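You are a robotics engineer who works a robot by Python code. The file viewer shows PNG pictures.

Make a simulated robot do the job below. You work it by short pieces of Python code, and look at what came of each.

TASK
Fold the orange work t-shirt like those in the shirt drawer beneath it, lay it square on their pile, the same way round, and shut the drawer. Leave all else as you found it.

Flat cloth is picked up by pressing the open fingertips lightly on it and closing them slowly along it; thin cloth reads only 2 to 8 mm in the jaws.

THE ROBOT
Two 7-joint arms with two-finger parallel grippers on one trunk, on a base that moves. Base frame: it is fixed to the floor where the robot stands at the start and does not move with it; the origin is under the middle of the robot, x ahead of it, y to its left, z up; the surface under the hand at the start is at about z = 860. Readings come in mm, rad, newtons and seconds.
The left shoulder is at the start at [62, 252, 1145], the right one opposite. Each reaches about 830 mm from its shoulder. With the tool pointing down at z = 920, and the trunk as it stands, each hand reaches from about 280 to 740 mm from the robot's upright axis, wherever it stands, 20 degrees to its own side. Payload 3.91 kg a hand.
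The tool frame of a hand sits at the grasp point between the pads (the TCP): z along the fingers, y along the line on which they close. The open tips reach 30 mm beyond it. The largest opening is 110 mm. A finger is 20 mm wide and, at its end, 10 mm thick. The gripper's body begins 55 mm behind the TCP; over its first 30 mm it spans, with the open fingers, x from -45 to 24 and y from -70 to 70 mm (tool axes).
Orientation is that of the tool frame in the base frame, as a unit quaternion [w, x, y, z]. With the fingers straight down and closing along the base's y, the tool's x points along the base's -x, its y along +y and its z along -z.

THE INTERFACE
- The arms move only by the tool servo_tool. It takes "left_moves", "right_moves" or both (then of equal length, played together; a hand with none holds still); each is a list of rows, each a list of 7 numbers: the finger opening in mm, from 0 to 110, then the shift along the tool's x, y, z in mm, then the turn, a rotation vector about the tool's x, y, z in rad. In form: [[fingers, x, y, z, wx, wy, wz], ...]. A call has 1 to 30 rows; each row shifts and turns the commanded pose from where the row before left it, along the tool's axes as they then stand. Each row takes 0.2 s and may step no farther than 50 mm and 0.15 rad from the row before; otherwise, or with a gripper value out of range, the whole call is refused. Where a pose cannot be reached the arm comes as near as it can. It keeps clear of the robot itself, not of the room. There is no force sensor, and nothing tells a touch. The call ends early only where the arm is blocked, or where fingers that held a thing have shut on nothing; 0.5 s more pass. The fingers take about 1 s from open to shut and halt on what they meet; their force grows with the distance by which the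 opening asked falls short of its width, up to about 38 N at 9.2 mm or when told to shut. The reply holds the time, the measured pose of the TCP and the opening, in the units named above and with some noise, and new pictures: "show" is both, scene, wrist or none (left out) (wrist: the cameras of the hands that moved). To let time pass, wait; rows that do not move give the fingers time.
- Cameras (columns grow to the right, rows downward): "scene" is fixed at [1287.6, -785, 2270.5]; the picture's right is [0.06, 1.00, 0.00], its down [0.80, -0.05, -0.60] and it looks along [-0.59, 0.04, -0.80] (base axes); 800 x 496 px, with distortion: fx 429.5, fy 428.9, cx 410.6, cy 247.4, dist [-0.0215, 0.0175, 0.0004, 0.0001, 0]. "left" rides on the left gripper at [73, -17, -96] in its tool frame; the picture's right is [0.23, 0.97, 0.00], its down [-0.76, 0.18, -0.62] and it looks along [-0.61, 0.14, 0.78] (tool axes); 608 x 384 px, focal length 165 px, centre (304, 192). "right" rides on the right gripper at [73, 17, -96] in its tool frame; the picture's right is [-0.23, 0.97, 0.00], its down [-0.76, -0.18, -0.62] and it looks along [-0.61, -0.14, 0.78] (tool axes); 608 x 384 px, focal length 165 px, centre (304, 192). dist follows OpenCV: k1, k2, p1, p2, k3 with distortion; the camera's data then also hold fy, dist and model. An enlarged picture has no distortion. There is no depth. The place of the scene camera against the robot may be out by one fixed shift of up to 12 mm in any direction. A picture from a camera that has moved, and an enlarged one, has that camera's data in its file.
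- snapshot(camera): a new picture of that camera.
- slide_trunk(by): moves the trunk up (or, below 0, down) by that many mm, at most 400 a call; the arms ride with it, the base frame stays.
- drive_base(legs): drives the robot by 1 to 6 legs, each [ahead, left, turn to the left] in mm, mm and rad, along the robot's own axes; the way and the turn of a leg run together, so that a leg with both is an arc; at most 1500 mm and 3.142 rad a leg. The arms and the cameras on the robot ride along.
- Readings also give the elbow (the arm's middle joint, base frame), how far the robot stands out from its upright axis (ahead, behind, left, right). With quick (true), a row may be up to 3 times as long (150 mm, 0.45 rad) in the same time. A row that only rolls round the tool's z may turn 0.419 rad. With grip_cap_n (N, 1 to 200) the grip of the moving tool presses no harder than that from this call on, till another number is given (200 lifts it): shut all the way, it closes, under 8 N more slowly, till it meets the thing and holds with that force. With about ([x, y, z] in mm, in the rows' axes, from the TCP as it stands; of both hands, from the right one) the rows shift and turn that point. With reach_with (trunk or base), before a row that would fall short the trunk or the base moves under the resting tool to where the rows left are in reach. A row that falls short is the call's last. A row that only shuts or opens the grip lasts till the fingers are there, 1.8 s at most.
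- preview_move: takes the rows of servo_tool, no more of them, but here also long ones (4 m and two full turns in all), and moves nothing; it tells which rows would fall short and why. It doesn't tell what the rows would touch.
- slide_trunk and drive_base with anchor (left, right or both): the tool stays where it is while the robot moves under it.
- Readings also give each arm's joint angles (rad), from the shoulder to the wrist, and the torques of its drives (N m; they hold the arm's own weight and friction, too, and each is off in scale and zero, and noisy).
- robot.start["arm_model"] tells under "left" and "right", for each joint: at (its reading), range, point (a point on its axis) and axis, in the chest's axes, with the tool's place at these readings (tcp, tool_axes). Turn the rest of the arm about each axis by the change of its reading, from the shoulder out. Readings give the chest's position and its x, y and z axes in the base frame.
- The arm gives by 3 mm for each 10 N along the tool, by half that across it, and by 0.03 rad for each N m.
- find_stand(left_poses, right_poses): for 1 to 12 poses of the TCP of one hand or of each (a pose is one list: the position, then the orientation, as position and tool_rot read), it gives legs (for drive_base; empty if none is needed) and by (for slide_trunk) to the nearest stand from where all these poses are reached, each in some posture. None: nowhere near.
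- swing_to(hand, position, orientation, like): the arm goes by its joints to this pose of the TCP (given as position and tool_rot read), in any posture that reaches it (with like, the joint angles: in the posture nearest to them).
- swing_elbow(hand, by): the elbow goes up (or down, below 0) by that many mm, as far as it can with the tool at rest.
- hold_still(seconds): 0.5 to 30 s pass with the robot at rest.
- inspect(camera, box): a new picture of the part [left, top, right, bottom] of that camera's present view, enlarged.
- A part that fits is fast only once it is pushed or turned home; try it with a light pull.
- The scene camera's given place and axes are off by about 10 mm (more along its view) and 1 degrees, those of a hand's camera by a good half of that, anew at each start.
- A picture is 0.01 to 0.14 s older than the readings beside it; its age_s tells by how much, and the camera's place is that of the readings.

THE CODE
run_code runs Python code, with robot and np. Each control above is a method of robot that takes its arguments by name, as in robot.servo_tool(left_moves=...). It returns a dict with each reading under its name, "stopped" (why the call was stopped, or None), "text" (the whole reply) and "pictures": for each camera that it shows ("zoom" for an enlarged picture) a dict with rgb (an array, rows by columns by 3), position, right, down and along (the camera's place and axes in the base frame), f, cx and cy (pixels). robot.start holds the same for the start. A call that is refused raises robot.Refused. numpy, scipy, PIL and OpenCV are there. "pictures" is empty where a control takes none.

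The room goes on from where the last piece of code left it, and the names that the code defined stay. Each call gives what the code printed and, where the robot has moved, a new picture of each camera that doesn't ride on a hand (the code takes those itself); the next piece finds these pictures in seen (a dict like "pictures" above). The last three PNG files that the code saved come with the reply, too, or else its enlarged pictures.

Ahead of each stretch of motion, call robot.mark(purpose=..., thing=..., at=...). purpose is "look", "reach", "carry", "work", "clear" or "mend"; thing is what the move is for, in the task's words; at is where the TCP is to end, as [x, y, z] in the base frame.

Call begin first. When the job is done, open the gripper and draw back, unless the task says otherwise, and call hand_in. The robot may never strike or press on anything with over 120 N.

Request:
begin()

```text
The code runs in /workdir/runs/start0.
time: 0.0
left_position: [560.6, 141.4, 1009.8]
left_tool_rot: [-0.005, 0.0, 1.0, 0.001]
left_grip_width: 109.9
left_joint angles: [1.834, 0.421, -1.108, 1.466, 1.353, -1.934, 0.969]
left_joint torques: [19.19, -0.7, 9.13, 2.03, -0.12, 0.05, -0.08]
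left_elbow: [373.1, 362.9, 1098.9]
right_position: [371.0, -215.4, 1053.1]
right_tool_rot: [-0.001, -0.002, 1.0, 0.003]
right_grip_width: 109.9
right_joint angles: [0.028, 2.541, 0.56, 2.265, -0.887, 0.997, -2.171]
right_joint torques: [15.9, 3.57, 5.88, -5.07, 0.02, 0.0, -0.16]
right_elbow: [202.1, -427.1, 1393.2]
trunk travel left (down, up): [-408.0, 106.0]
robot x, y, heading: [-1.4, 3.2, -0.001]
stands out: [610.0, 290.0, 440.0, 500.0]
chest position: [43.7, 0.0, 1154.0]
chest axes: [[0.8989, 0.0, -0.4382], [0.0, 1.0, 0.0], [0.4382, 0.0, 0.8989]]
at 0 s; pictures: scene
```

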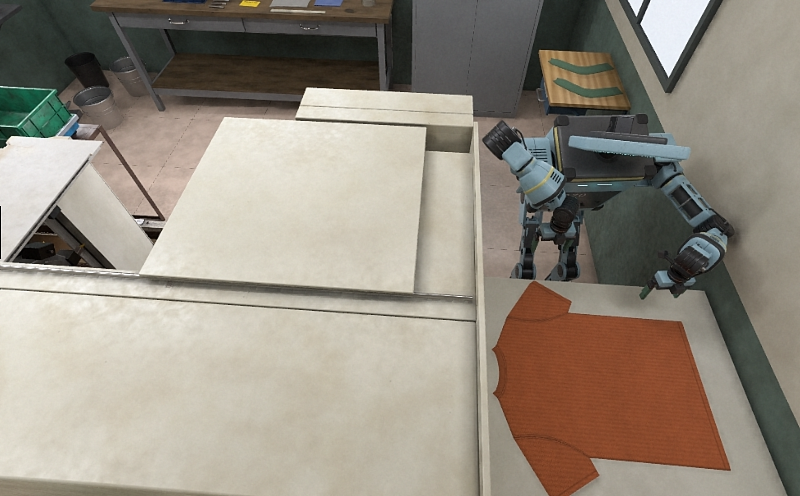

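```python
import json
print(robot.start.keys())
for k,v in robot.start.items():
    if k not in('pictures','text'): print(k,v)
from PIL import Image
def save(p,name,scale=1):
    im=Image.fromarray(np.asarray(p['rgb']).astype(np.uint8))
    if scale!=1: im=im.resize((int(im.width*scale),int(im.height*scale)),Image.LANCZOS)
    im.save(name)
def meta(p): return {k:v for k,v in p.items() if k!='rgb'}
r=robot.inspect(camera='scene',box=[440,200,800,496]); print(r['text']); save(r['pictures']['zoom'],'z.png'); print(meta(r['pictures']['zoom']))
r=robot.snapshot(camera='left'); L0=r['pictures']['left']; save(L0,'l.png',2); print(meta(L0))
r=robot.snapshot(camera='right'); R0=r['pictures']['right']; save(R0,'r.png',2); print(meta(R0))
```

```text
dict_keys(['stopped', 'text', 'time', 'left_position', 'left_tool_rot', 'left_grip_width', 'left_joint angles', 'left_joint torques', 'left_elbow', 'right_position', 'right_tool_rot', 'right_grip_width', 'right_joint angles', 'right_joint torques', 'right_elbow', 'trunk travel left (down, up)', 'robot x, y, heading', 'stands out', 'chest position', 'chest axes', 'pictures', 'arm_model'])
stopped None
time 0.0
left_position [560.6, 141.4, 1009.8]
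left_tool_rot [-0.005, 0.0, 1.0, 0.001]
left_grip_width 109.9
left_joint angles [1.834, 0.421, -1.108, 1.466, 1.353, -1.934, 0.969]
left_joint torques [19.19, -0.7, 9.13, 2.03, -0.12, 0.05, -0.08]
left_elbow [373.1, 362.9, 1098.9]
right_position [371.0, -215.4, 1053.1]
right_tool_rot [-0.001, -0.002, 1.0, 0.003]
right_grip_width 109.9
right_joint angles [0.028, 2.541, 0.56, 2.265, -0.887, 0.997, -2.171]
right_joint torques [15.9, 3.57, 5.88, -5.07, 0.02, 0.0, -0.16]
right_elbow [202.1, -427.1, 1393.2]
trunk travel left (down, up) [-408.0, 106.0]
robot x, y, heading [-1.4, 3.2, -0.001]
stands out [610.0, 290.0, 440.0, 500.0]
chest position [43.7, 0.0, 1154.0]
chest axes [[0.8989, 0.0, -0.4382], [0.0, 1.0, 0.0], [0.4382, 0.0, 0.8989]]
arm_model {'left': {'at': [1.83469, 0.42028, -1.10881, 1.4666, 1.35333, -1.93417, 0.96831], 'range': [[-1.15192, 2.96706], [-0.40143, 2.56563], [-2.56563, 2.56563], [0.03491, 2.51327], [-2.86234, 2.86234], [-2.00713, 2.00713], [-3.00197, 3.00197]], 'point': [[20.0, 182.0, 0.0], [20.0, 252.0, 0.0], [108.0, 292.7, 23.8], [320.4, 363.2, 95.0], [378.1, 302.2, 154.3], [446.3, 141.3, 268.7], [469.9, 141.4, 219.0]], 'axis': [[0.0, -1.0, 0.0], [-0.2608, 0.0, 0.9654], [-0.8814, -0.4079, -0.2381], [0.409, -0.407, -0.8167], [-0.3266, 0.7705, -0.5475], [-0.7438, -0.5669, -0.3541], [-0.429, -0.0013, 0.9033]], 'slides': [False, False, False, False, False, False, False], 'tcp': [527.8, 141.5, 97.0], 'tool_axes': [[-0.9033, -0.0003, -0.429], [-0.0008, 1.0, 0.001], [0.429, 0.0013, -0.9033]]}, 'right': {'at': [0.02862, 2.54085, 0.5606, 2.26596, -0.88593, 0.99606, -2.17136], 'range': [[-1.15192, 2.96706], [-0.40143, 2.56563], [-2.56563, 2.56563], [0.03491, 2.51327], [-2.86234, 2.86234], [-2.00713, 2.00713], [-3.00197, 3.00197]], 'point': [[20.0, -182.0, 0.0], [20.0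, -252.0, 0.0], [17.6, -308.4, 82.3], [37.3, -427.0, 284.2], [117.6, -362.9, 282.0], [255.2, -216.8, 223.7], [279.2, -216.5, 174.3]], 'axis': [[0.0, -1.0, 0.0], [-0.9996, 0.0, -0.0286], [-0.0236, -0.5653, 0.8246], [-0.5452, 0.6986, 0.4633], [0.6586, 0.6989, -0.2789], [-0.7466, 0.5605, -0.3584], [0.4371, 0.007, -0.8994]], 'slides': [False, False, False, False, False, False, False], 'tcp': [338.2, -215.5, 52.8], 'tool_axes': [[-0.8994, -0.0055, -0.4371], [-0.0081, 1.0, 0.0039], [0.4371, 0.007, -0.8994]]}}
1.67 times; it has an f, cx and cy of its own
{'position': array([1287.6, -785. , 2270.5]), 'right': array([0.0602, 0.9982, 0.    ]), 'down': array([ 0.802 , -0.0484, -0.5954]), 'along': array([-0.5943,  0.0359, -0.8034]), 'f': 718.9, 'cx': 109.1, 'cy': 80.1, 'age_s': 0.032}
{'position': array([ 488.6,  123.7, 1106.8]), 'right': array([-0.2275,  0.9738,  0.0033]), 'down': array([0.7691, 0.1776, 0.614 ]), 'along': array([ 0.5973,  0.1422, -0.7893]), 'f': 165.3, 'cx': 304.0, 'cy': 192.0, 'age_s': 0.023}
{'position': array([ 297.5, -199.7, 1148.5]), 'right': array([0.2218, 0.9751, 0.0057]), 'down': array([ 0.7646, -0.1775,  0.6197]), 'along': array([ 0.6052, -0.1331, -0.7849]), 'f': 165.3, 'cx': 304.0, 'cy': 192.0, 'age_s': 0.037}
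at 0 s; pictures: z.png, l.png, r.png
```

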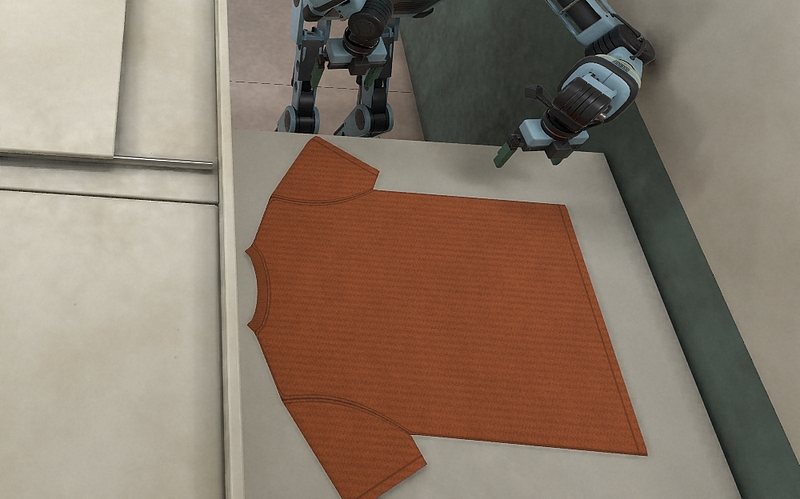

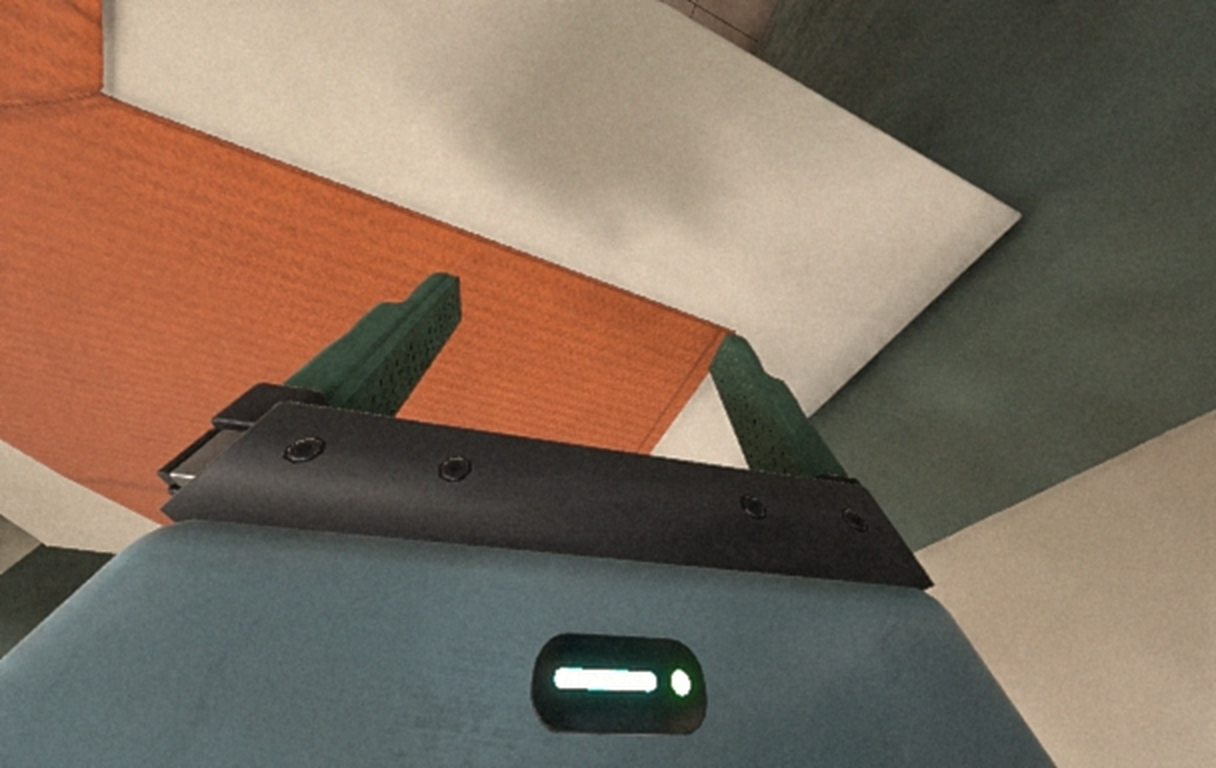

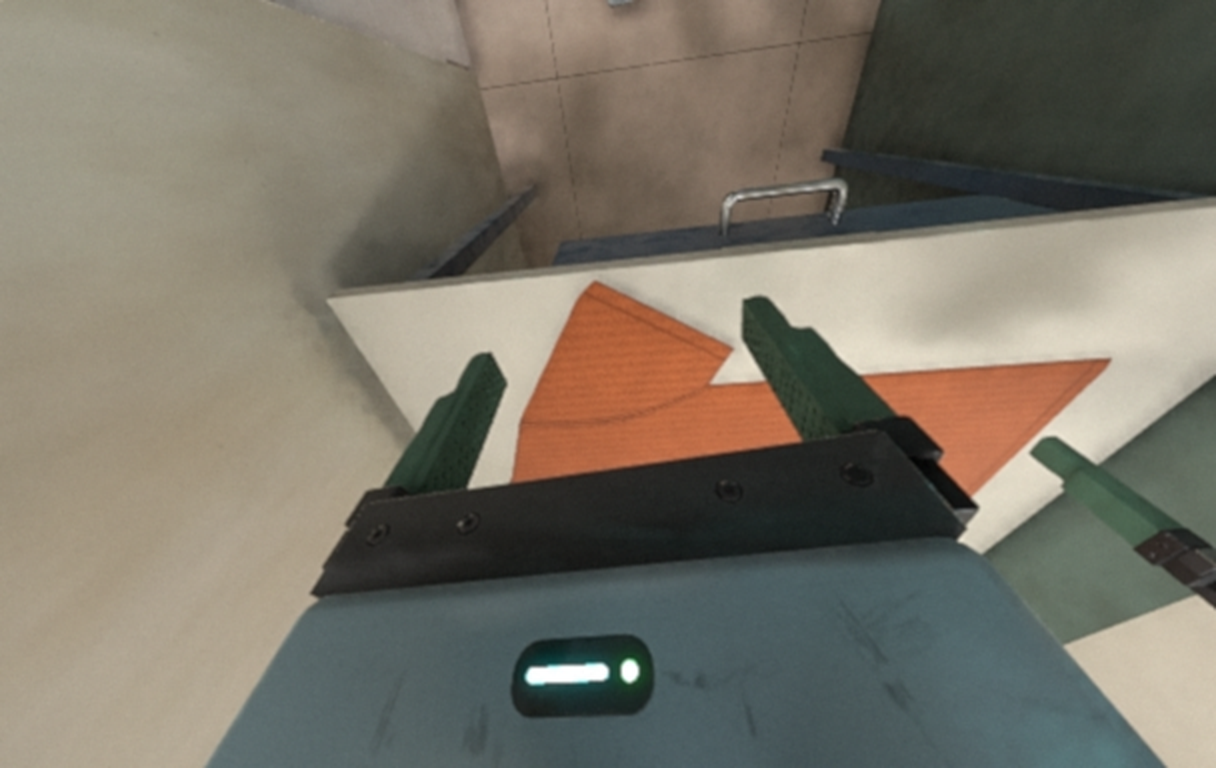

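```python
import cv2
def ray(p,u,v):
    if 'dist' in p and p['dist'] is not None:
        K=np.array([[p['f'],0,p['cx']],[0,p.get('fy',p['f']),p['cy']],[0,0,1]])
        x,y=cv2.undistortPoints(np.array([[[u,v]]],float),K,np.array(p['dist'],float))[0,0]
    else:
        x=(u-p['cx'])/p['f']; y=(v-p['cy'])/p['f']
    d=np.array(p['right'])*x+np.array(p['down'])*y+np.array(p['along'])
    return np.array(p['position'],float),d/np.linalg.norm(d)
def bp(p,u,v,z=860):
    o,d=ray(p,u,v); return o+d*(z-o[2])/d[2]
def proj(p,P):
    P=np.atleast_2d(np.array(P,float))-np.array(p['position'])
    x=P@np.array(p['right']);y=P@np.array(p['down']);z=P@np.array(p['along'])
    x=x/z;y=y/z
    if 'dist' in p and p['dist'] is not None:
        k1,k2,p1,p2,k3=p['dist']; r2=x*x+y*y; s=1+k1*r2+k2*r2**2+k3*r2**3
        x,y=x*s+2*p1*x*y+p2*(r2+2*x*x), y*s+p1*(r2+2*y*y)+2*p2*x*y
    return np.stack([x*p['f']+p['cx'],y*p.get('fy',p['f'])+p['cy']],1)
def tri(obs):
    A=np.zeros((3,3));b=np.zeros(3)
    for p,u,v in obs:
        o,d=ray(p,u,v);M=np.eye(3)-np.outer(d,d);A+=M;b+=M@o
    X=np.linalg.solve(A,b)
    return X,[float(np.linalg.norm(np.cross(X-ray(p,u,v)[0],ray(p,u,v)[1]))) for p,u,v in obs]
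Z=robot.inspect(camera='scene',box=[440,200,800,496])['pictures']['zoom']
S=robot.snapshot(camera='scene')['pictures']['scene']; print(meta(S))
np.set_printoptions(precision=1,suppress=True)
pts={'sleeveN_top':(316,137),'sleeveN_bot':(379,172),'pitN':(374,190),'hemN':(566,205),'hemF':(648,455),'pitF':(412,435),'sleeveF_bot':(427,464),'shF':(282,400),'neckF':(247,325),'neckN':(245,251),'shN':(271,197),'tabNL':(604,153),'tabNR':(232,129)}
for k,(u,v) in pts.items(): print(k,bp(Z,u,v))
print('R'); 
for k,(u,v) in {'sleeveN_top':(596,281),'sleeveN_bot':(733,349),'pitN':(711,384),'hemN':(1111,359),'shN':(521,422),'tabNR':(328,298)}.items(): print(k,bp(R0,u/2,v/2))
print('L')
for k,(u,v) in {'pitN':(103,92),'hemN':(735,332),'tabNL':(1021,213)}.items(): print(k,bp(L0,u/2,v/2))
print(tri([(Z,566,205),(R0,1111/2,359/2),(L0,735/2,332/2)]))
print(tri([(Z,374,190),(R0,711/2,384/2),(L0,103/2,92/2)]))
def ortho(p,x0,x1,y0,y1,z=860,s=1.0):
    # top-down; image up=+x, image left=+y (robot's view)
    xs=np.arange(x1,x0,-1/s); ys=np.arange(y1,y0,-1/s)
    X,Y=np.meshgrid(xs,ys,indexing='ij')
    P=np.stack([X.ravel(),Y.ravel(),np.full(X.size,z)],1)
    uv=proj(p,P).reshape(X.shape+(2,)).astype(np.float32)
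    im=cv2.remap(np.asarray(p['rgb']).astype(np.uint8),uv[...,0],uv[...,1],cv2.INTER_CUBIC)
    return im
def grid(im,x0,x1,y0,y1,s=1.0,step=50):
    im=im.copy(); ov=im.copy()
    for x in range(int(np.ceil(x0/step)*step),int(x1),step):
        r=int(round((x1-x)*s)); cv2.line(ov,(0,r),(im.shape[1],r),(0,255,255),1)
    for y in range(int(np.ceil(y0/step)*step),int(y1),step):
        c=int(round((y1-y)*s)); cv2.line(ov,(c,0),(c,im.shape[0]),(0,255,255),1)
    im=cv2.addWeighted(im,0.75,ov,0.25,0)
    for x in range(int(np.ceil(x0/step)*step),int(x1),step):
        r=int(round((x1-x)*s)); cv2.putText(im,str(x),(2,r-2),0,0.4,(0,0,255),1)
    for y in range(int(np.ceil(y0/step)*step),int(y1),step):
        c=int(round((y1-y)*s)); cv2.putText(im,str(y),(c+2,12),0,0.4,(0,0,255),1)
    return im
def osave(p,name,x0=300,x1=1300,y0=-600,y1=400,z=860,s=1.0,step=50):
    Image.fromarray(grid(ortho(p,x0,x1,y0,y1,z,s),x0,x1,y0,y1,s,step)).save(name)
osave(S,'o.png')
```

```text
{'position': array([1287.6, -785. , 2270.5]), 'right': array([0.0602, 0.9982, 0.    ]), 'down': array([ 0.802 , -0.0484, -0.5954]), 'along': array([-0.5943,  0.0359, -0.8034]), 'f': 429.5, 'cx': 410.6, 'cy': 247.4, 'fy': 428.9, 'dist': array([-0.0215,  0.0175,  0.0004,  0.0001,  0.    ]), 'model': 'radial', 'age_s': 0.032}
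sleeveN_top [ 436.  -255.4  860. ]
sleeveN_bot [ 535.2 -136.3  860. ]
pitN [ 578.7 -160.   860. ]
hemN [639.5 244.5 860. ]
hemF [1121.8  176.   860. ]
pitF [1065.2 -229.   860. ]
sleeveF_bot [1112.3 -217.1  860. ]
shF [ 993.3 -449.1  860. ]
neckF [ 853.7 -489.4  860. ]
neckN [ 702.1 -466.9  860. ]
shN [ 582.  -388.9  860. ]
tabNL [517.6 387.7 860. ]
tabNR [ 402.7 -445.3  860. ]
R
sleeveN_top [ 403.4 -233.1  860. ]
sleeveN_bot [ 504.3 -113.2  860. ]
pitN [ 545.9 -136.8  860. ]
hemN [607.6 278.4 860. ]
shN [ 553.5 -365.1  860. ]
tabNR [ 363.8 -476.6  860. ]
L
pitN [ 537.6 -153.7  860. ]
hemN [597.1 259.9 860. ]
tabNL [469.6 407.2 860. ]
(array([615.4, 275.8, 839.8]), [16.95747961667279, 18.852262471168284, 8.930381142567118])
(array([ 553.2, -147.8,  849.9]), [18.642145976836307, 12.875972508814355, 19.00782910165109])
at 0 s; pictures: o.png
```

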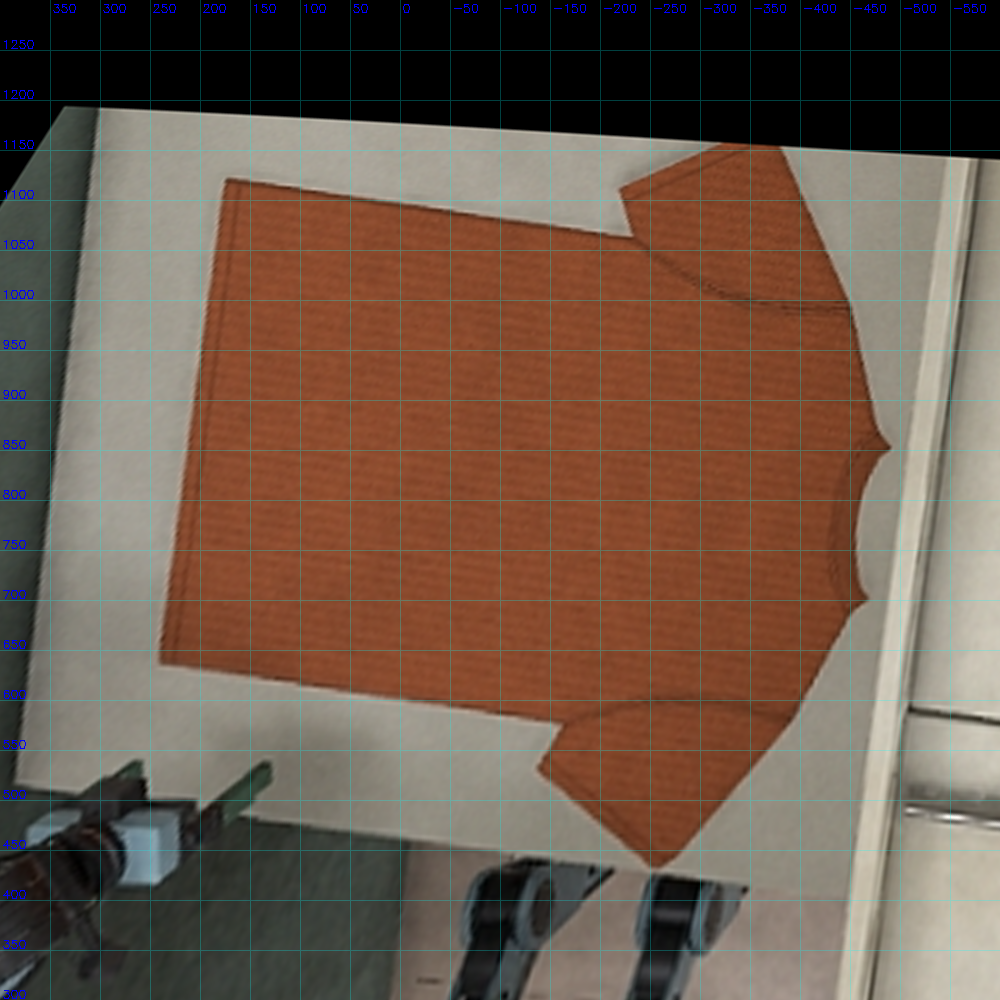

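```python
r=robot.inspect(camera='right',box=[200,20,520,180]); ZR=r['pictures']['zoom']; save(ZR,'a.png'); print(meta(ZR), ZR['rgb'].shape)
r=robot.inspect(camera='scene',box=[460,90,760,320]); Z2=r['pictures']['zoom']; save(Z2,'b.png'); print(meta(Z2))
r=robot.inspect(camera='scene',box=[480,400,640,496]); Z3=r['pictures']['zoom']; save(Z3,'c.png'); print(meta(Z3))
```

```text
{'position': array([ 297.5, -199.7, 1148.5]), 'right': array([0.2, 1. , 0. ]), 'down': array([ 0.8, -0.2,  0.6]), 'along': array([ 0.6, -0.1, -0.8]), 'f': 314.1, 'cx': 197.6, 'cy': 364.8, 'age_s': 0.037} (384, 608, 3)
{'position': array([1287.6, -785. , 2270.5]), 'right': array([0.1, 1. , 0. ]), 'down': array([ 0.8, -0. , -0.6]), 'along': array([-0.6,  0. , -0.8]), 'f': 925.0, 'cx': -32.0, 'cy': 341.7, 'age_s': 0.032}
{'position': array([1287.6, -785. , 2270.5]), 'right': array([0.1, 1. , 0. ]), 'down': array([ 0.8, -0. , -0.6]), 'along': array([-0.6,  0. , -0.8]), 'f': 2132.4, 'cx': -345.6, 'cy': -752.3, 'age_s': 0.032}
at 0 s; pictures: a.png, b.png, c.png
```

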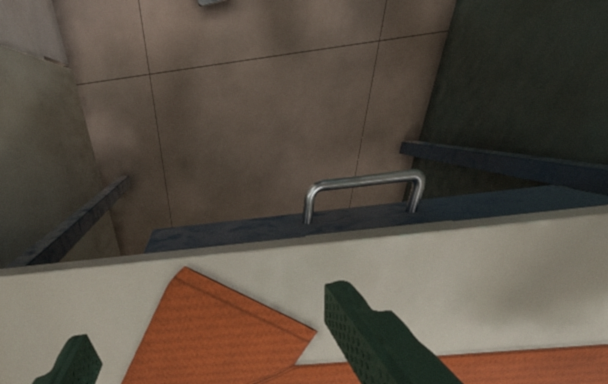

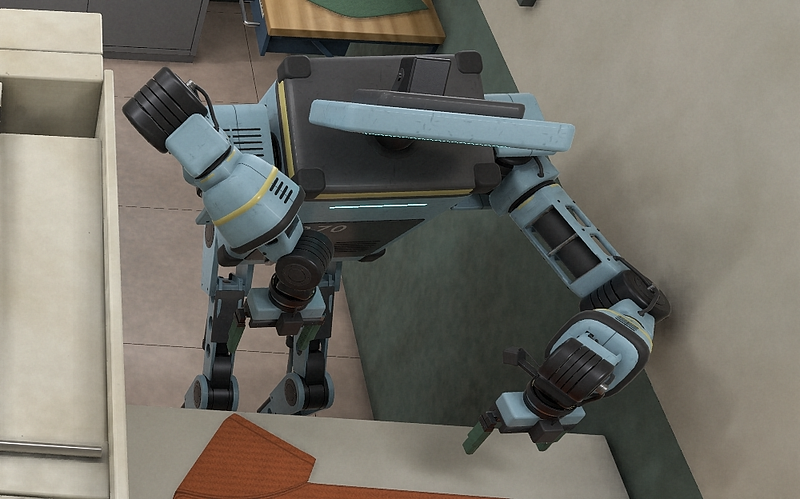

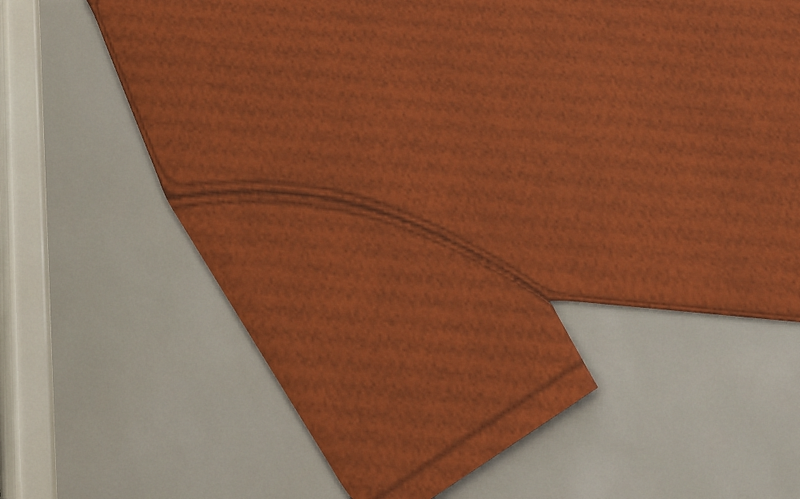

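```python
np.set_printoptions(precision=3,suppress=True)
th=np.radians(-7.8)
def uvz(P): 
    P=np.array(P,float); c,s=np.cos(th),np.sin(th)
    return np.array([P[0]*c+P[1]*s,-P[0]*s+P[1]*c,P[2]]).round(1)
print('floor line right unit',[uvz(bp(ZR,u,v,0)) for u,v in [(70,68),(100,180),(120,250)]])
print('floor line left wall',[uvz(bp(ZR,u,v,0)) for u,v in [(457,2),(420,140)]])
print('table feet',[uvz(bp(ZR,u,v,0)) for u,v in [(128,180),(403,148)]])
print('tile lines',[uvz(bp(ZR,u,v,0)) for u,v in [(78,85),(149,74),(380,40),(446,31),(170,225),(366,170)]])
print('table edge',[uvz(bp(ZR,u,v,860)) for u,v in [(0,276),(300,245),(607,213)]])
for z in (800,760,720,680,640):
    print(z,'handle',[uvz(bp(ZR,u,v,z)) for u,v in [(308,222),(316,187),(418,176),(412,212)]],'front',[uvz(bp(ZR,u,v,z)) for u,v in [(153,230),(555,186)]])
print('scene wall base',[uvz(bp(Z2,u,v,0)) for u,v in [(343,280),(372,418)]])
for z in (600,750,900): print('small table',z,[uvz(bp(S,u,v,z)) for u,v in [(549,103),(630,110),(540,50),(610,54)]])
for z in (1100,1200,1300,1400): print('unit top',z,[uvz(bp(S,u,v,z)) for u,v in [(478,124),(490,494),(473,96)]])
print(robot.preview_move(right_moves=[[110,0,0,50,0,0,0]]))
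print(robot.find_stand(right_poses=[[1150,-350,900,0,0,1,0]]))
```

```text
floor line right unit [array([ 191. , -480.7,    0. ]), array([ 452.2, -473.6,    0. ]), array([ 673.8, -463.1,    0. ])]
floor line left wall [array([158.4, 499.9,   0. ]), array([434.6, 505.9,   0. ])]
table feet [array([ 460. , -385.1,    0. ]), array([450.4, 461.4,   0. ])]
tile lines [array([ 225.9, -470.4,    0. ]), array([ 220.9, -273.3,    0. ]), array([209. , 329.7,   0. ]), array([207. , 492.8,   0. ]), array([ 605.5, -271.3,   -0. ]), array([498.9, 363.6,   0. ])]
table edge [array([ 424.1, -353.9,  860. ]), array([420.4, -71.9, 860. ]), array([416.6, 186.4, 860. ])]
800 handle [array([417.8, -48.4, 800. ]), array([385.9, -44.8, 800. ]), array([385.1,  51.8, 800. ]), array([417.5,  56.7, 800. ])] front [array([ 411.3, -210.6,  800. ]), array([405.7, 189.1, 800. ])]
760 handle [array([428.8, -35.9, 760. ]), array([393.2, -31.8, 760. ]), array([392.3,  75.8, 760. ]), array([428.5,  81.3, 760. ])] front [array([ 421.5, -216.7,  760. ]), array([415.3, 228.8, 760. ])]
720 handle [array([439.8, -23.4, 720. ]), array([400.5, -18.9, 720. ]), array([399.6,  99.8, 720. ]), array([439.5, 105.9, 720. ])] front [array([ 431.8, -222.8,  720. ]), array([425. , 268.6, 720. ])]
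680 handle [array([450.8, -10.9, 680. ]), array([407.9,  -6. , 680. ]), array([406.8, 123.9, 680. ]), array([450.4, 130.5, 680. ])] front [array([ 442. , -228.9,  680. ]), array([434.6, 308.4, 680. ])]
640 handle [array([461.8,   1.7, 640. ]), array([415.2,   7. , 640. ]), array([414.1, 147.9, 640. ]), array([461.4, 155.1, 640. ])] front [array([ 452.3, -235. ,  640. ]), array([444.2, 348.2, 640. ])]
scene wall base [array([-633.1,  452.7,    0. ]), array([-111.1,  450.2,    0. ])]
small table 600 [array([-1084.7,   109.9,   600. ]), array([-1051.5,   619.6,   600. ]), array([-1742.7,   120.8,   600. ]), array([-1728.4,   628.6,   600. ])]
small table 750 [array([-863.2,   45.9,  750. ]), array([-833. ,  509.8,  750. ]), array([-1462.1,    55.8,   750. ]), array([-1449.1,   518. ,   750. ])]
small table 900 [array([-641.7,  -18.1,  900. ]), array([-614.5,  400. ,  900. ]), array([-1181.5,    -9.2,   900. ]), array([-1169.8,   407.4,   900. ])]
unit top 1100 [array([-168.1, -428.5, 1100. ]), array([1234.4, -424.1, 1100. ]), array([-372.7, -447.6, 1100. ])]
unit top 1200 [array([ -35.7, -443.4, 1200. ]), array([1247. , -439.4, 1200. ]), array([-222.8, -460.9, 1200. ])]
unit top 1300 [array([  96.8, -458.3, 1300. ]), array([1259.6, -454.7, 1300. ]), array([ -72.9, -474.2, 1300. ])]
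unit top 1400 [array([ 229.2, -473.2, 1400. ]), array([1272.3, -470. , 1400. ]), array([  77.1, -487.5, 1400. ])]
{'stopped': None, 'text': 'every row is in reach', 'every row is in reach': '', 'pictures': {}}
{'stopped': None, 'text': 'legs: None\nby: None', 'legs': None, 'by': None, 'pictures': {}}
at 0 s; pictures: scene
```

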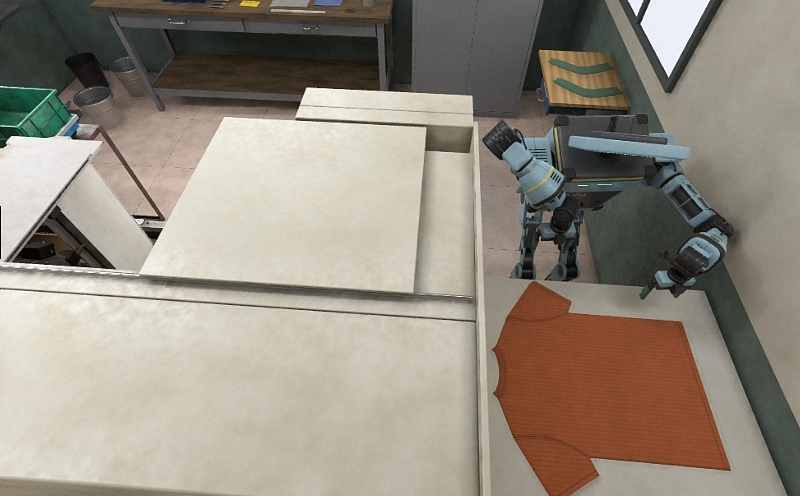

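```python
from scipy.spatial.transform import Rotation as Rot
def W(u,v,z):
    c,s=np.cos(th),np.sin(th); return np.array([u*c-v*s,u*s+v*c,z],float)
Rdown=np.array([[-1,0,0],[0,1,0],[0,0,-1]],float)
def Rz(a): return Rot.from_euler('z',a,degrees=True).as_matrix()
def Ry(a): return Rot.from_euler('y',a,degrees=True).as_matrix()
def Rx(a): return Rot.from_euler('x',a,degrees=True).as_matrix()
def ori(yaw=0,pitch=0,roll=0):
    # table frame: yaw about the fingers first, then lean fingers ahead by pitch, and to the left by roll
    return Rz(np.degrees(th))@Ry(-pitch)@Rx(roll)@Rz(yaw)@Rdown
def quat(R):
    q=Rot.from_matrix(R).as_quat(); return [float(q[3]),float(q[0]),float(q[1]),float(q[2])]
def Rq(q): return Rot.from_quat([q[1],q[2],q[3],q[0]]).as_matrix()
def pose(P,R): return [float(a) for a in P]+quat(R)
for pitch in (0,20,40):
  for u in (800,900,950,1000,1050,1100,1150):
    a=robot.find_stand(right_poses=[pose(W(u,-250,890),ori(0,pitch))],left_poses=[pose(W(u,300,890),ori(0,pitch))])
    print(pitch,u,a['legs'],a['by'])
```

```text
0 800 [[300.0, 0.0, 0.0]] 0.0
0 900 [[300.0, -75.0, 0.0]] -100.0
0 950 [[300.0, -75.0, 0.0]] -100.0
0 1000 None None
0 1050 None None
0 1100 None None
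0 1150 None None
20 800 [[225.0, 0.0, 0.0]] 0.0
20 900 [[300.0, -75.0, 0.0]] 0.0
20 950 [[300.0, -75.0, 0.0]] -100.0
20 1000 [[300.0, -75.0, 0.0]] -100.0
20 1050 None None
20 1100 None None
20 1150 None None
40 800 [[150.0, 0.0, 0.0]] 0.0
40 900 [[225.0, 0.0, 0.0]] -100.0
40 950 [[300.0, -75.0, 0.0]] 0.0
40 1000 [[300.0, -75.0, 0.0]] -100.0
40 1050 [[300.0, -75.0, 0.0]] -100.0
40 1100 None None
40 1150 None None
at 0 s; pictures: scene
```

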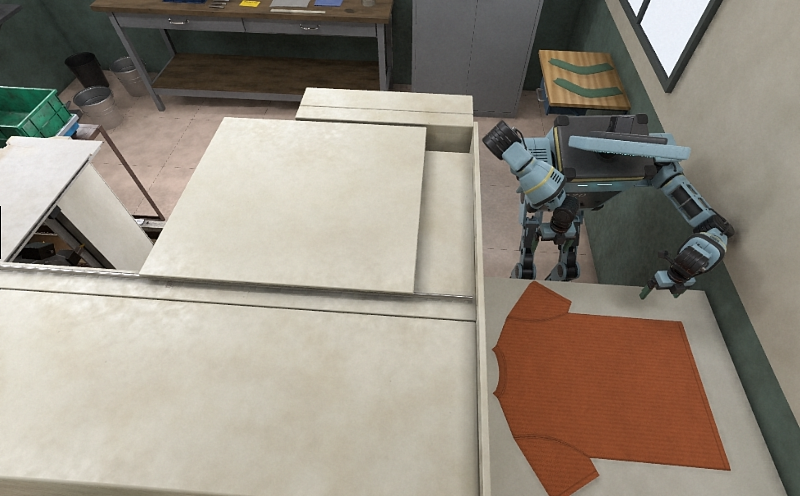

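```python
from scipy.optimize import least_squares
AM=robot.start['arm_model']
def fk_chest(h,q):
    m=AM[h]; R=np.eye(3); t=np.zeros(3); pts=[]; axs=[]
    for i in range(7):
        p=np.array(m['point'][i]); a=np.array(m['axis'][i]); a=a/np.linalg.norm(a)
        pts.append(R@p+t); axs.append(R@a)
        Ri=Rot.from_rotvec(a*(q[i]-m['at'][i])).as_matrix()
        t=R@(p-Ri@p)+t; R=R@Ri
    return R@np.array(m['tcp'])+t, R@np.array(m['tool_axes']).T, np.array(pts), np.array(axs)
def chest_of(r): return np.array(r['chest position'],float), np.array(r['chest axes'],float).T
def fk(h,q,ch):
    P,R,pts,ax=fk_chest(h,q); c,C=ch
    return C@P+c, C@R, pts@C.T+c, ax@C.T
def ik(h,P,R,ch,q0,elbow=None,we=0.02,wq=1.0):
    lo,hi=np.array(AM[h]['range']).T
    def f(q):
        p,r,pts,_=fk(h,q,ch)
        e=[p-P,300*Rot.from_matrix(r@R.T).as_rotvec(),wq*(q-q0)]
        if elbow is not None: e.append(we*(pts[3]-elbow))
        return np.concatenate(e)
    s=least_squares(f,np.clip(q0,lo+0.031,hi-0.031),bounds=(lo+0.03,hi-0.03))
    p,r,pts,_=fk(h,s.x,ch)
    return s.x,np.linalg.norm(p-P),np.linalg.norm(Rot.from_matrix(r@R.T).as_rotvec()),pts
st=robot.start; ch=chest_of(st)
for h in('left','right'):
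    P,R,pts,ax=fk(h,np.array(st[h+'_joint angles']),ch); print(h,P,quat(R)); print(np.array([uvz(p) for p in pts]))
    print(np.linalg.norm(np.diff(np.vstack([pts,P]),axis=0),axis=1))
    P,R,pts,ax=fk_chest(h,np.zeros(7)); print('zero',P,R,pts,ax)
```

```text
left [ 560.856  141.951 1009.752] [-0.005225908242030752, -0.0012442562017951385, 0.9999855075521199, 0.0003555211377573701]
[[  36.4  188.7 1145.2]
 [  26.9  258.  1145.2]
 [ 110.   310.6 1128. ]
 [ 320.4  410.7 1098.8]
 [ 405.9  361.  1126.8]
 [ 538.4  216.9 1199.8]
 [ 537.8  216.9 1144.8]]
[ 70.     99.836 234.852 102.796 208.873  55.02  135.045]
zero [  19.951  251.813 -830.003] [[-1. -0.  0.]
 [-0.  1. -0.]
 [-0. -0. -1.]] [[  20.     182.       0.   ]
 [  20.     252.       0.   ]
 [  20.022  251.963  -99.835]
 [  49.991  251.914 -332.762]
 [  19.953  251.907 -431.07 ]
 [  20.01   251.904 -639.942]
 [  19.986  251.909 -694.961]] [[ 0. -1.  0.]
 [ 1.  0. -0.]
 [ 0.  0.  1.]
 [ 0. -1.  0.]
 [-0.  0.  1.]
 [ 0. -1.  0.]
 [-0.  0.  1.]]
right [ 371.173 -215.908 1053.124] [-0.0006393889818910331, -0.00236908605601096, 0.9999929557330081, 0.0028402636059128325]
[[  85.8 -171.9 1145.2]
 [  95.3 -241.3 1145.2]
 [ 136.6 -292.6 1220.3]
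 [ 258.  -395.6 1393. ]
 [ 319.9 -322.5 1355.9]
 [ 397.5 -164.5 1243.1]
 [ 397.4 -164.3 1188.2]]
[ 70.     99.801 234.988 102.772 208.995  54.923 135.074]
zero [  20.063 -251.872 -830.144] [[-1.  0.  0.]
 [ 0.  1.  0.]
 [-0.  0. -1.]] [[  20.    -182.       0.   ]
 [  20.    -252.       0.   ]
 [  19.953 -252.015  -99.8  ]
 [  49.988 -251.96  -332.857]
 [  20.009 -251.939 -431.158]
 [  20.015 -251.986 -640.15 ]
 [  20.094 -251.94  -695.072]] [[ 0. -1.  0.]
 [-1.  0.  0.]
 [-0.  0. -1.]
 [-0. -1. -0.]
 [ 0.  0. -1.]
 [-0. -1. -0.]
 [ 0.  0. -1.]]
at 0 s; pictures: none, as the robot has not moved
```

```python
th=np.radians(-7.4)
LOG=[]
cur=dict(robot.start)
def upd(r):
    global cur
    for k,v in r.items():
        if k not in('pictures',): cur[k]=v
    LOG.append({k:v for k,v in r.items() if k!='pictures'})
    return r
def show():
    for h in('left','right'):
        print(h,'tcp',uvz(cur[h+'_position']),'elbow',uvz(cur[h+'_elbow']),'grip',cur[h+'_grip_width'],'q',cur[h+'_joint angles'])
    b=cur['robot x, y, heading']; print('base',uvz([b[0],b[1],0]),np.degrees(b[2]),'chest',uvz(cur['chest position']),cur['chest axes'][0],'trunk',cur['trunk travel left (down, up)'],'out',cur['stands out'],'stopped',cur['stopped'],'t',cur['time'])
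def leg_to(u,v,hd=None):
    b=cur['robot x, y, heading']; hd=th if hd is None else hd
    d=W(u,v,0)[:2]-np.array(b[:2]); phi=hd-b[2]; a=b[2]+phi/2
    c,s=np.cos(a),np.sin(a); k=1/np.sinc(phi/2/np.pi)
    return [float(k*(c*d[0]+s*d[1])),float(k*(-s*d[0]+c*d[1])),float(phi)]
lg=leg_to(-170,36); print(lg)
robot.mark(purpose='reach',thing='shirt drawer handle',at=list(W(390,25,765)))
r=upd(robot.drive_base(legs=[lg])); print(r['text']); show()
L1=robot.snapshot(camera='left')['pictures']['left']; save(L1,'l.png',2)
R1=robot.snapshot(camera='right')['pictures']['right']; save(R1,'r.png',2)
```

```text
[-165.85425540318434, 43.73953042818084, -0.1281543646475804]
time: 1.8
left_position: [408.0, 122.7, 1010.2]
left_tool_rot: [-0.005, 0.065, 0.998, 0.001]
left_grip_width: 109.9
left_joint angles: [1.834, 0.421, -1.108, 1.466, 1.353, -1.934, 0.969]
left_joint torques: [19.16, -0.83, 8.96, 2.44, -0.18, 0.08, -0.08]
left_elbow: [252.0, 367.1, 1099.0]
right_position: [173.9, -206.8, 1053.7]
right_tool_rot: [0.0, 0.062, 0.998, 0.003]
right_grip_width: 109.9
right_joint angles: [0.028, 2.541, 0.56, 2.265, -0.887, 0.997, -2.171]
right_joint torques: [15.63, 3.97, 5.78, -4.95, -0.07, -0.07, -0.1]
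right_elbow: [-20.9, -394.9, 1392.9]
trunk travel left (down, up): [-408.0, 106.0]
robot x, y, heading: [-165.2, 55.9, -0.129]
stands out: [610.0, 290.0, 440.0, 500.0]
chest position: [-123.0, 49.4, 1154.0]
chest axes: [[0.8917, -0.1161, -0.4376], [0.1291, 0.9916, -0.0001], [0.4339, -0.0564, 0.8992]]
left tcp [ 388.8  174.2 1010.2] elbow [ 202.6  396.5 1099. ] grip 109.9 q [1.834, 0.421, -1.108, 1.466, 1.353, -1.934, 0.969]
right tcp [ 199.1 -182.7 1053.7] elbow [  30.1 -394.3 1392.9] grip 109.9 q [0.028, 2.541, 0.56, 2.265, -0.887, 0.997, -2.171]
base [-171.    34.2    0. ] -7.39115555718762 chest [-128.3   33.1 1154. ] [0.8917, -0.1161, -0.4376] trunk [-408.0, 106.0] out [610.0, 290.0, 440.0, 500.0] stopped None t 1.8
at 2 s; pictures: scene, l.png, r.png
```

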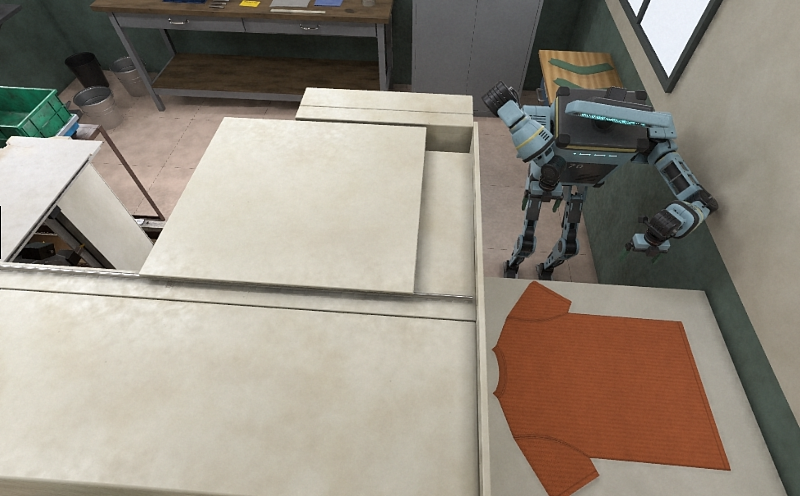

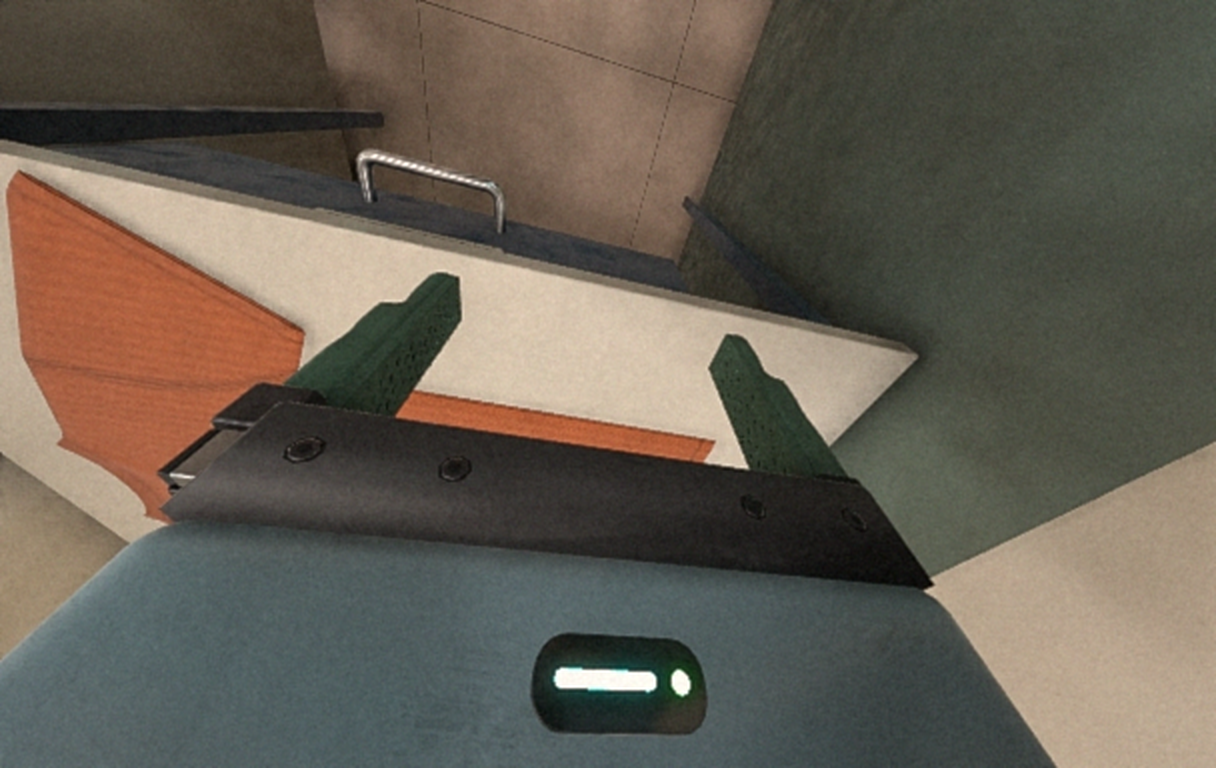

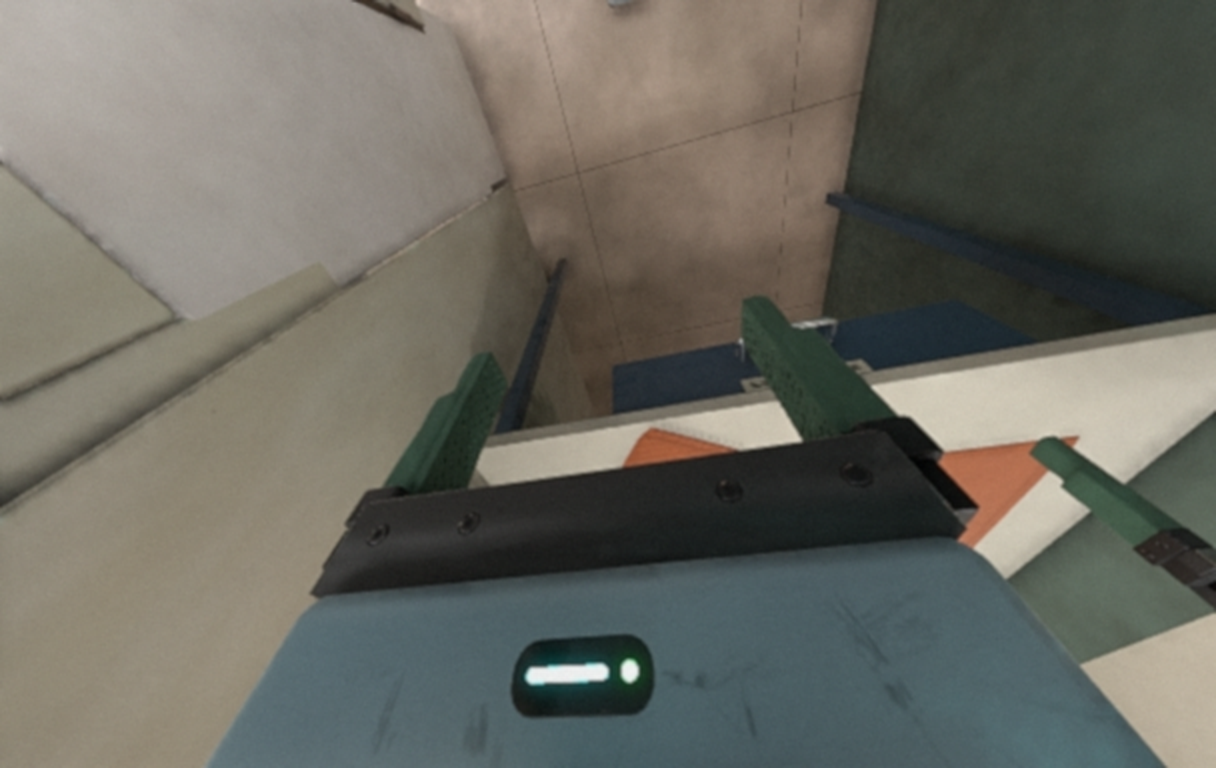

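```python
def zoom(cam,box,name=None,scale=1):
    p=robot.inspect(camera=cam,box=[int(b) for b in box])['pictures']['zoom']; p['cam']=cam
    if name: save(p,name,scale)
    return p
for p,c in((L0,'left'),(L1,'left'),(R0,'right'),(R1,'right'),(ZR,'right'),(S,'scene'),(Z,'scene'),(Z2,'scene'),(Z3,'scene')): p['cam']=c
ZL1=zoom('left',[150,50,290,138],'a.png',2)
ZR1=zoom('right',[290,120,490,246],'b.png',2)
ZS1=zoom('scene',[480,170,730,326],'c.png',1.5)
```

```text
at 2 s; pictures: a.png, b.png, c.png
```

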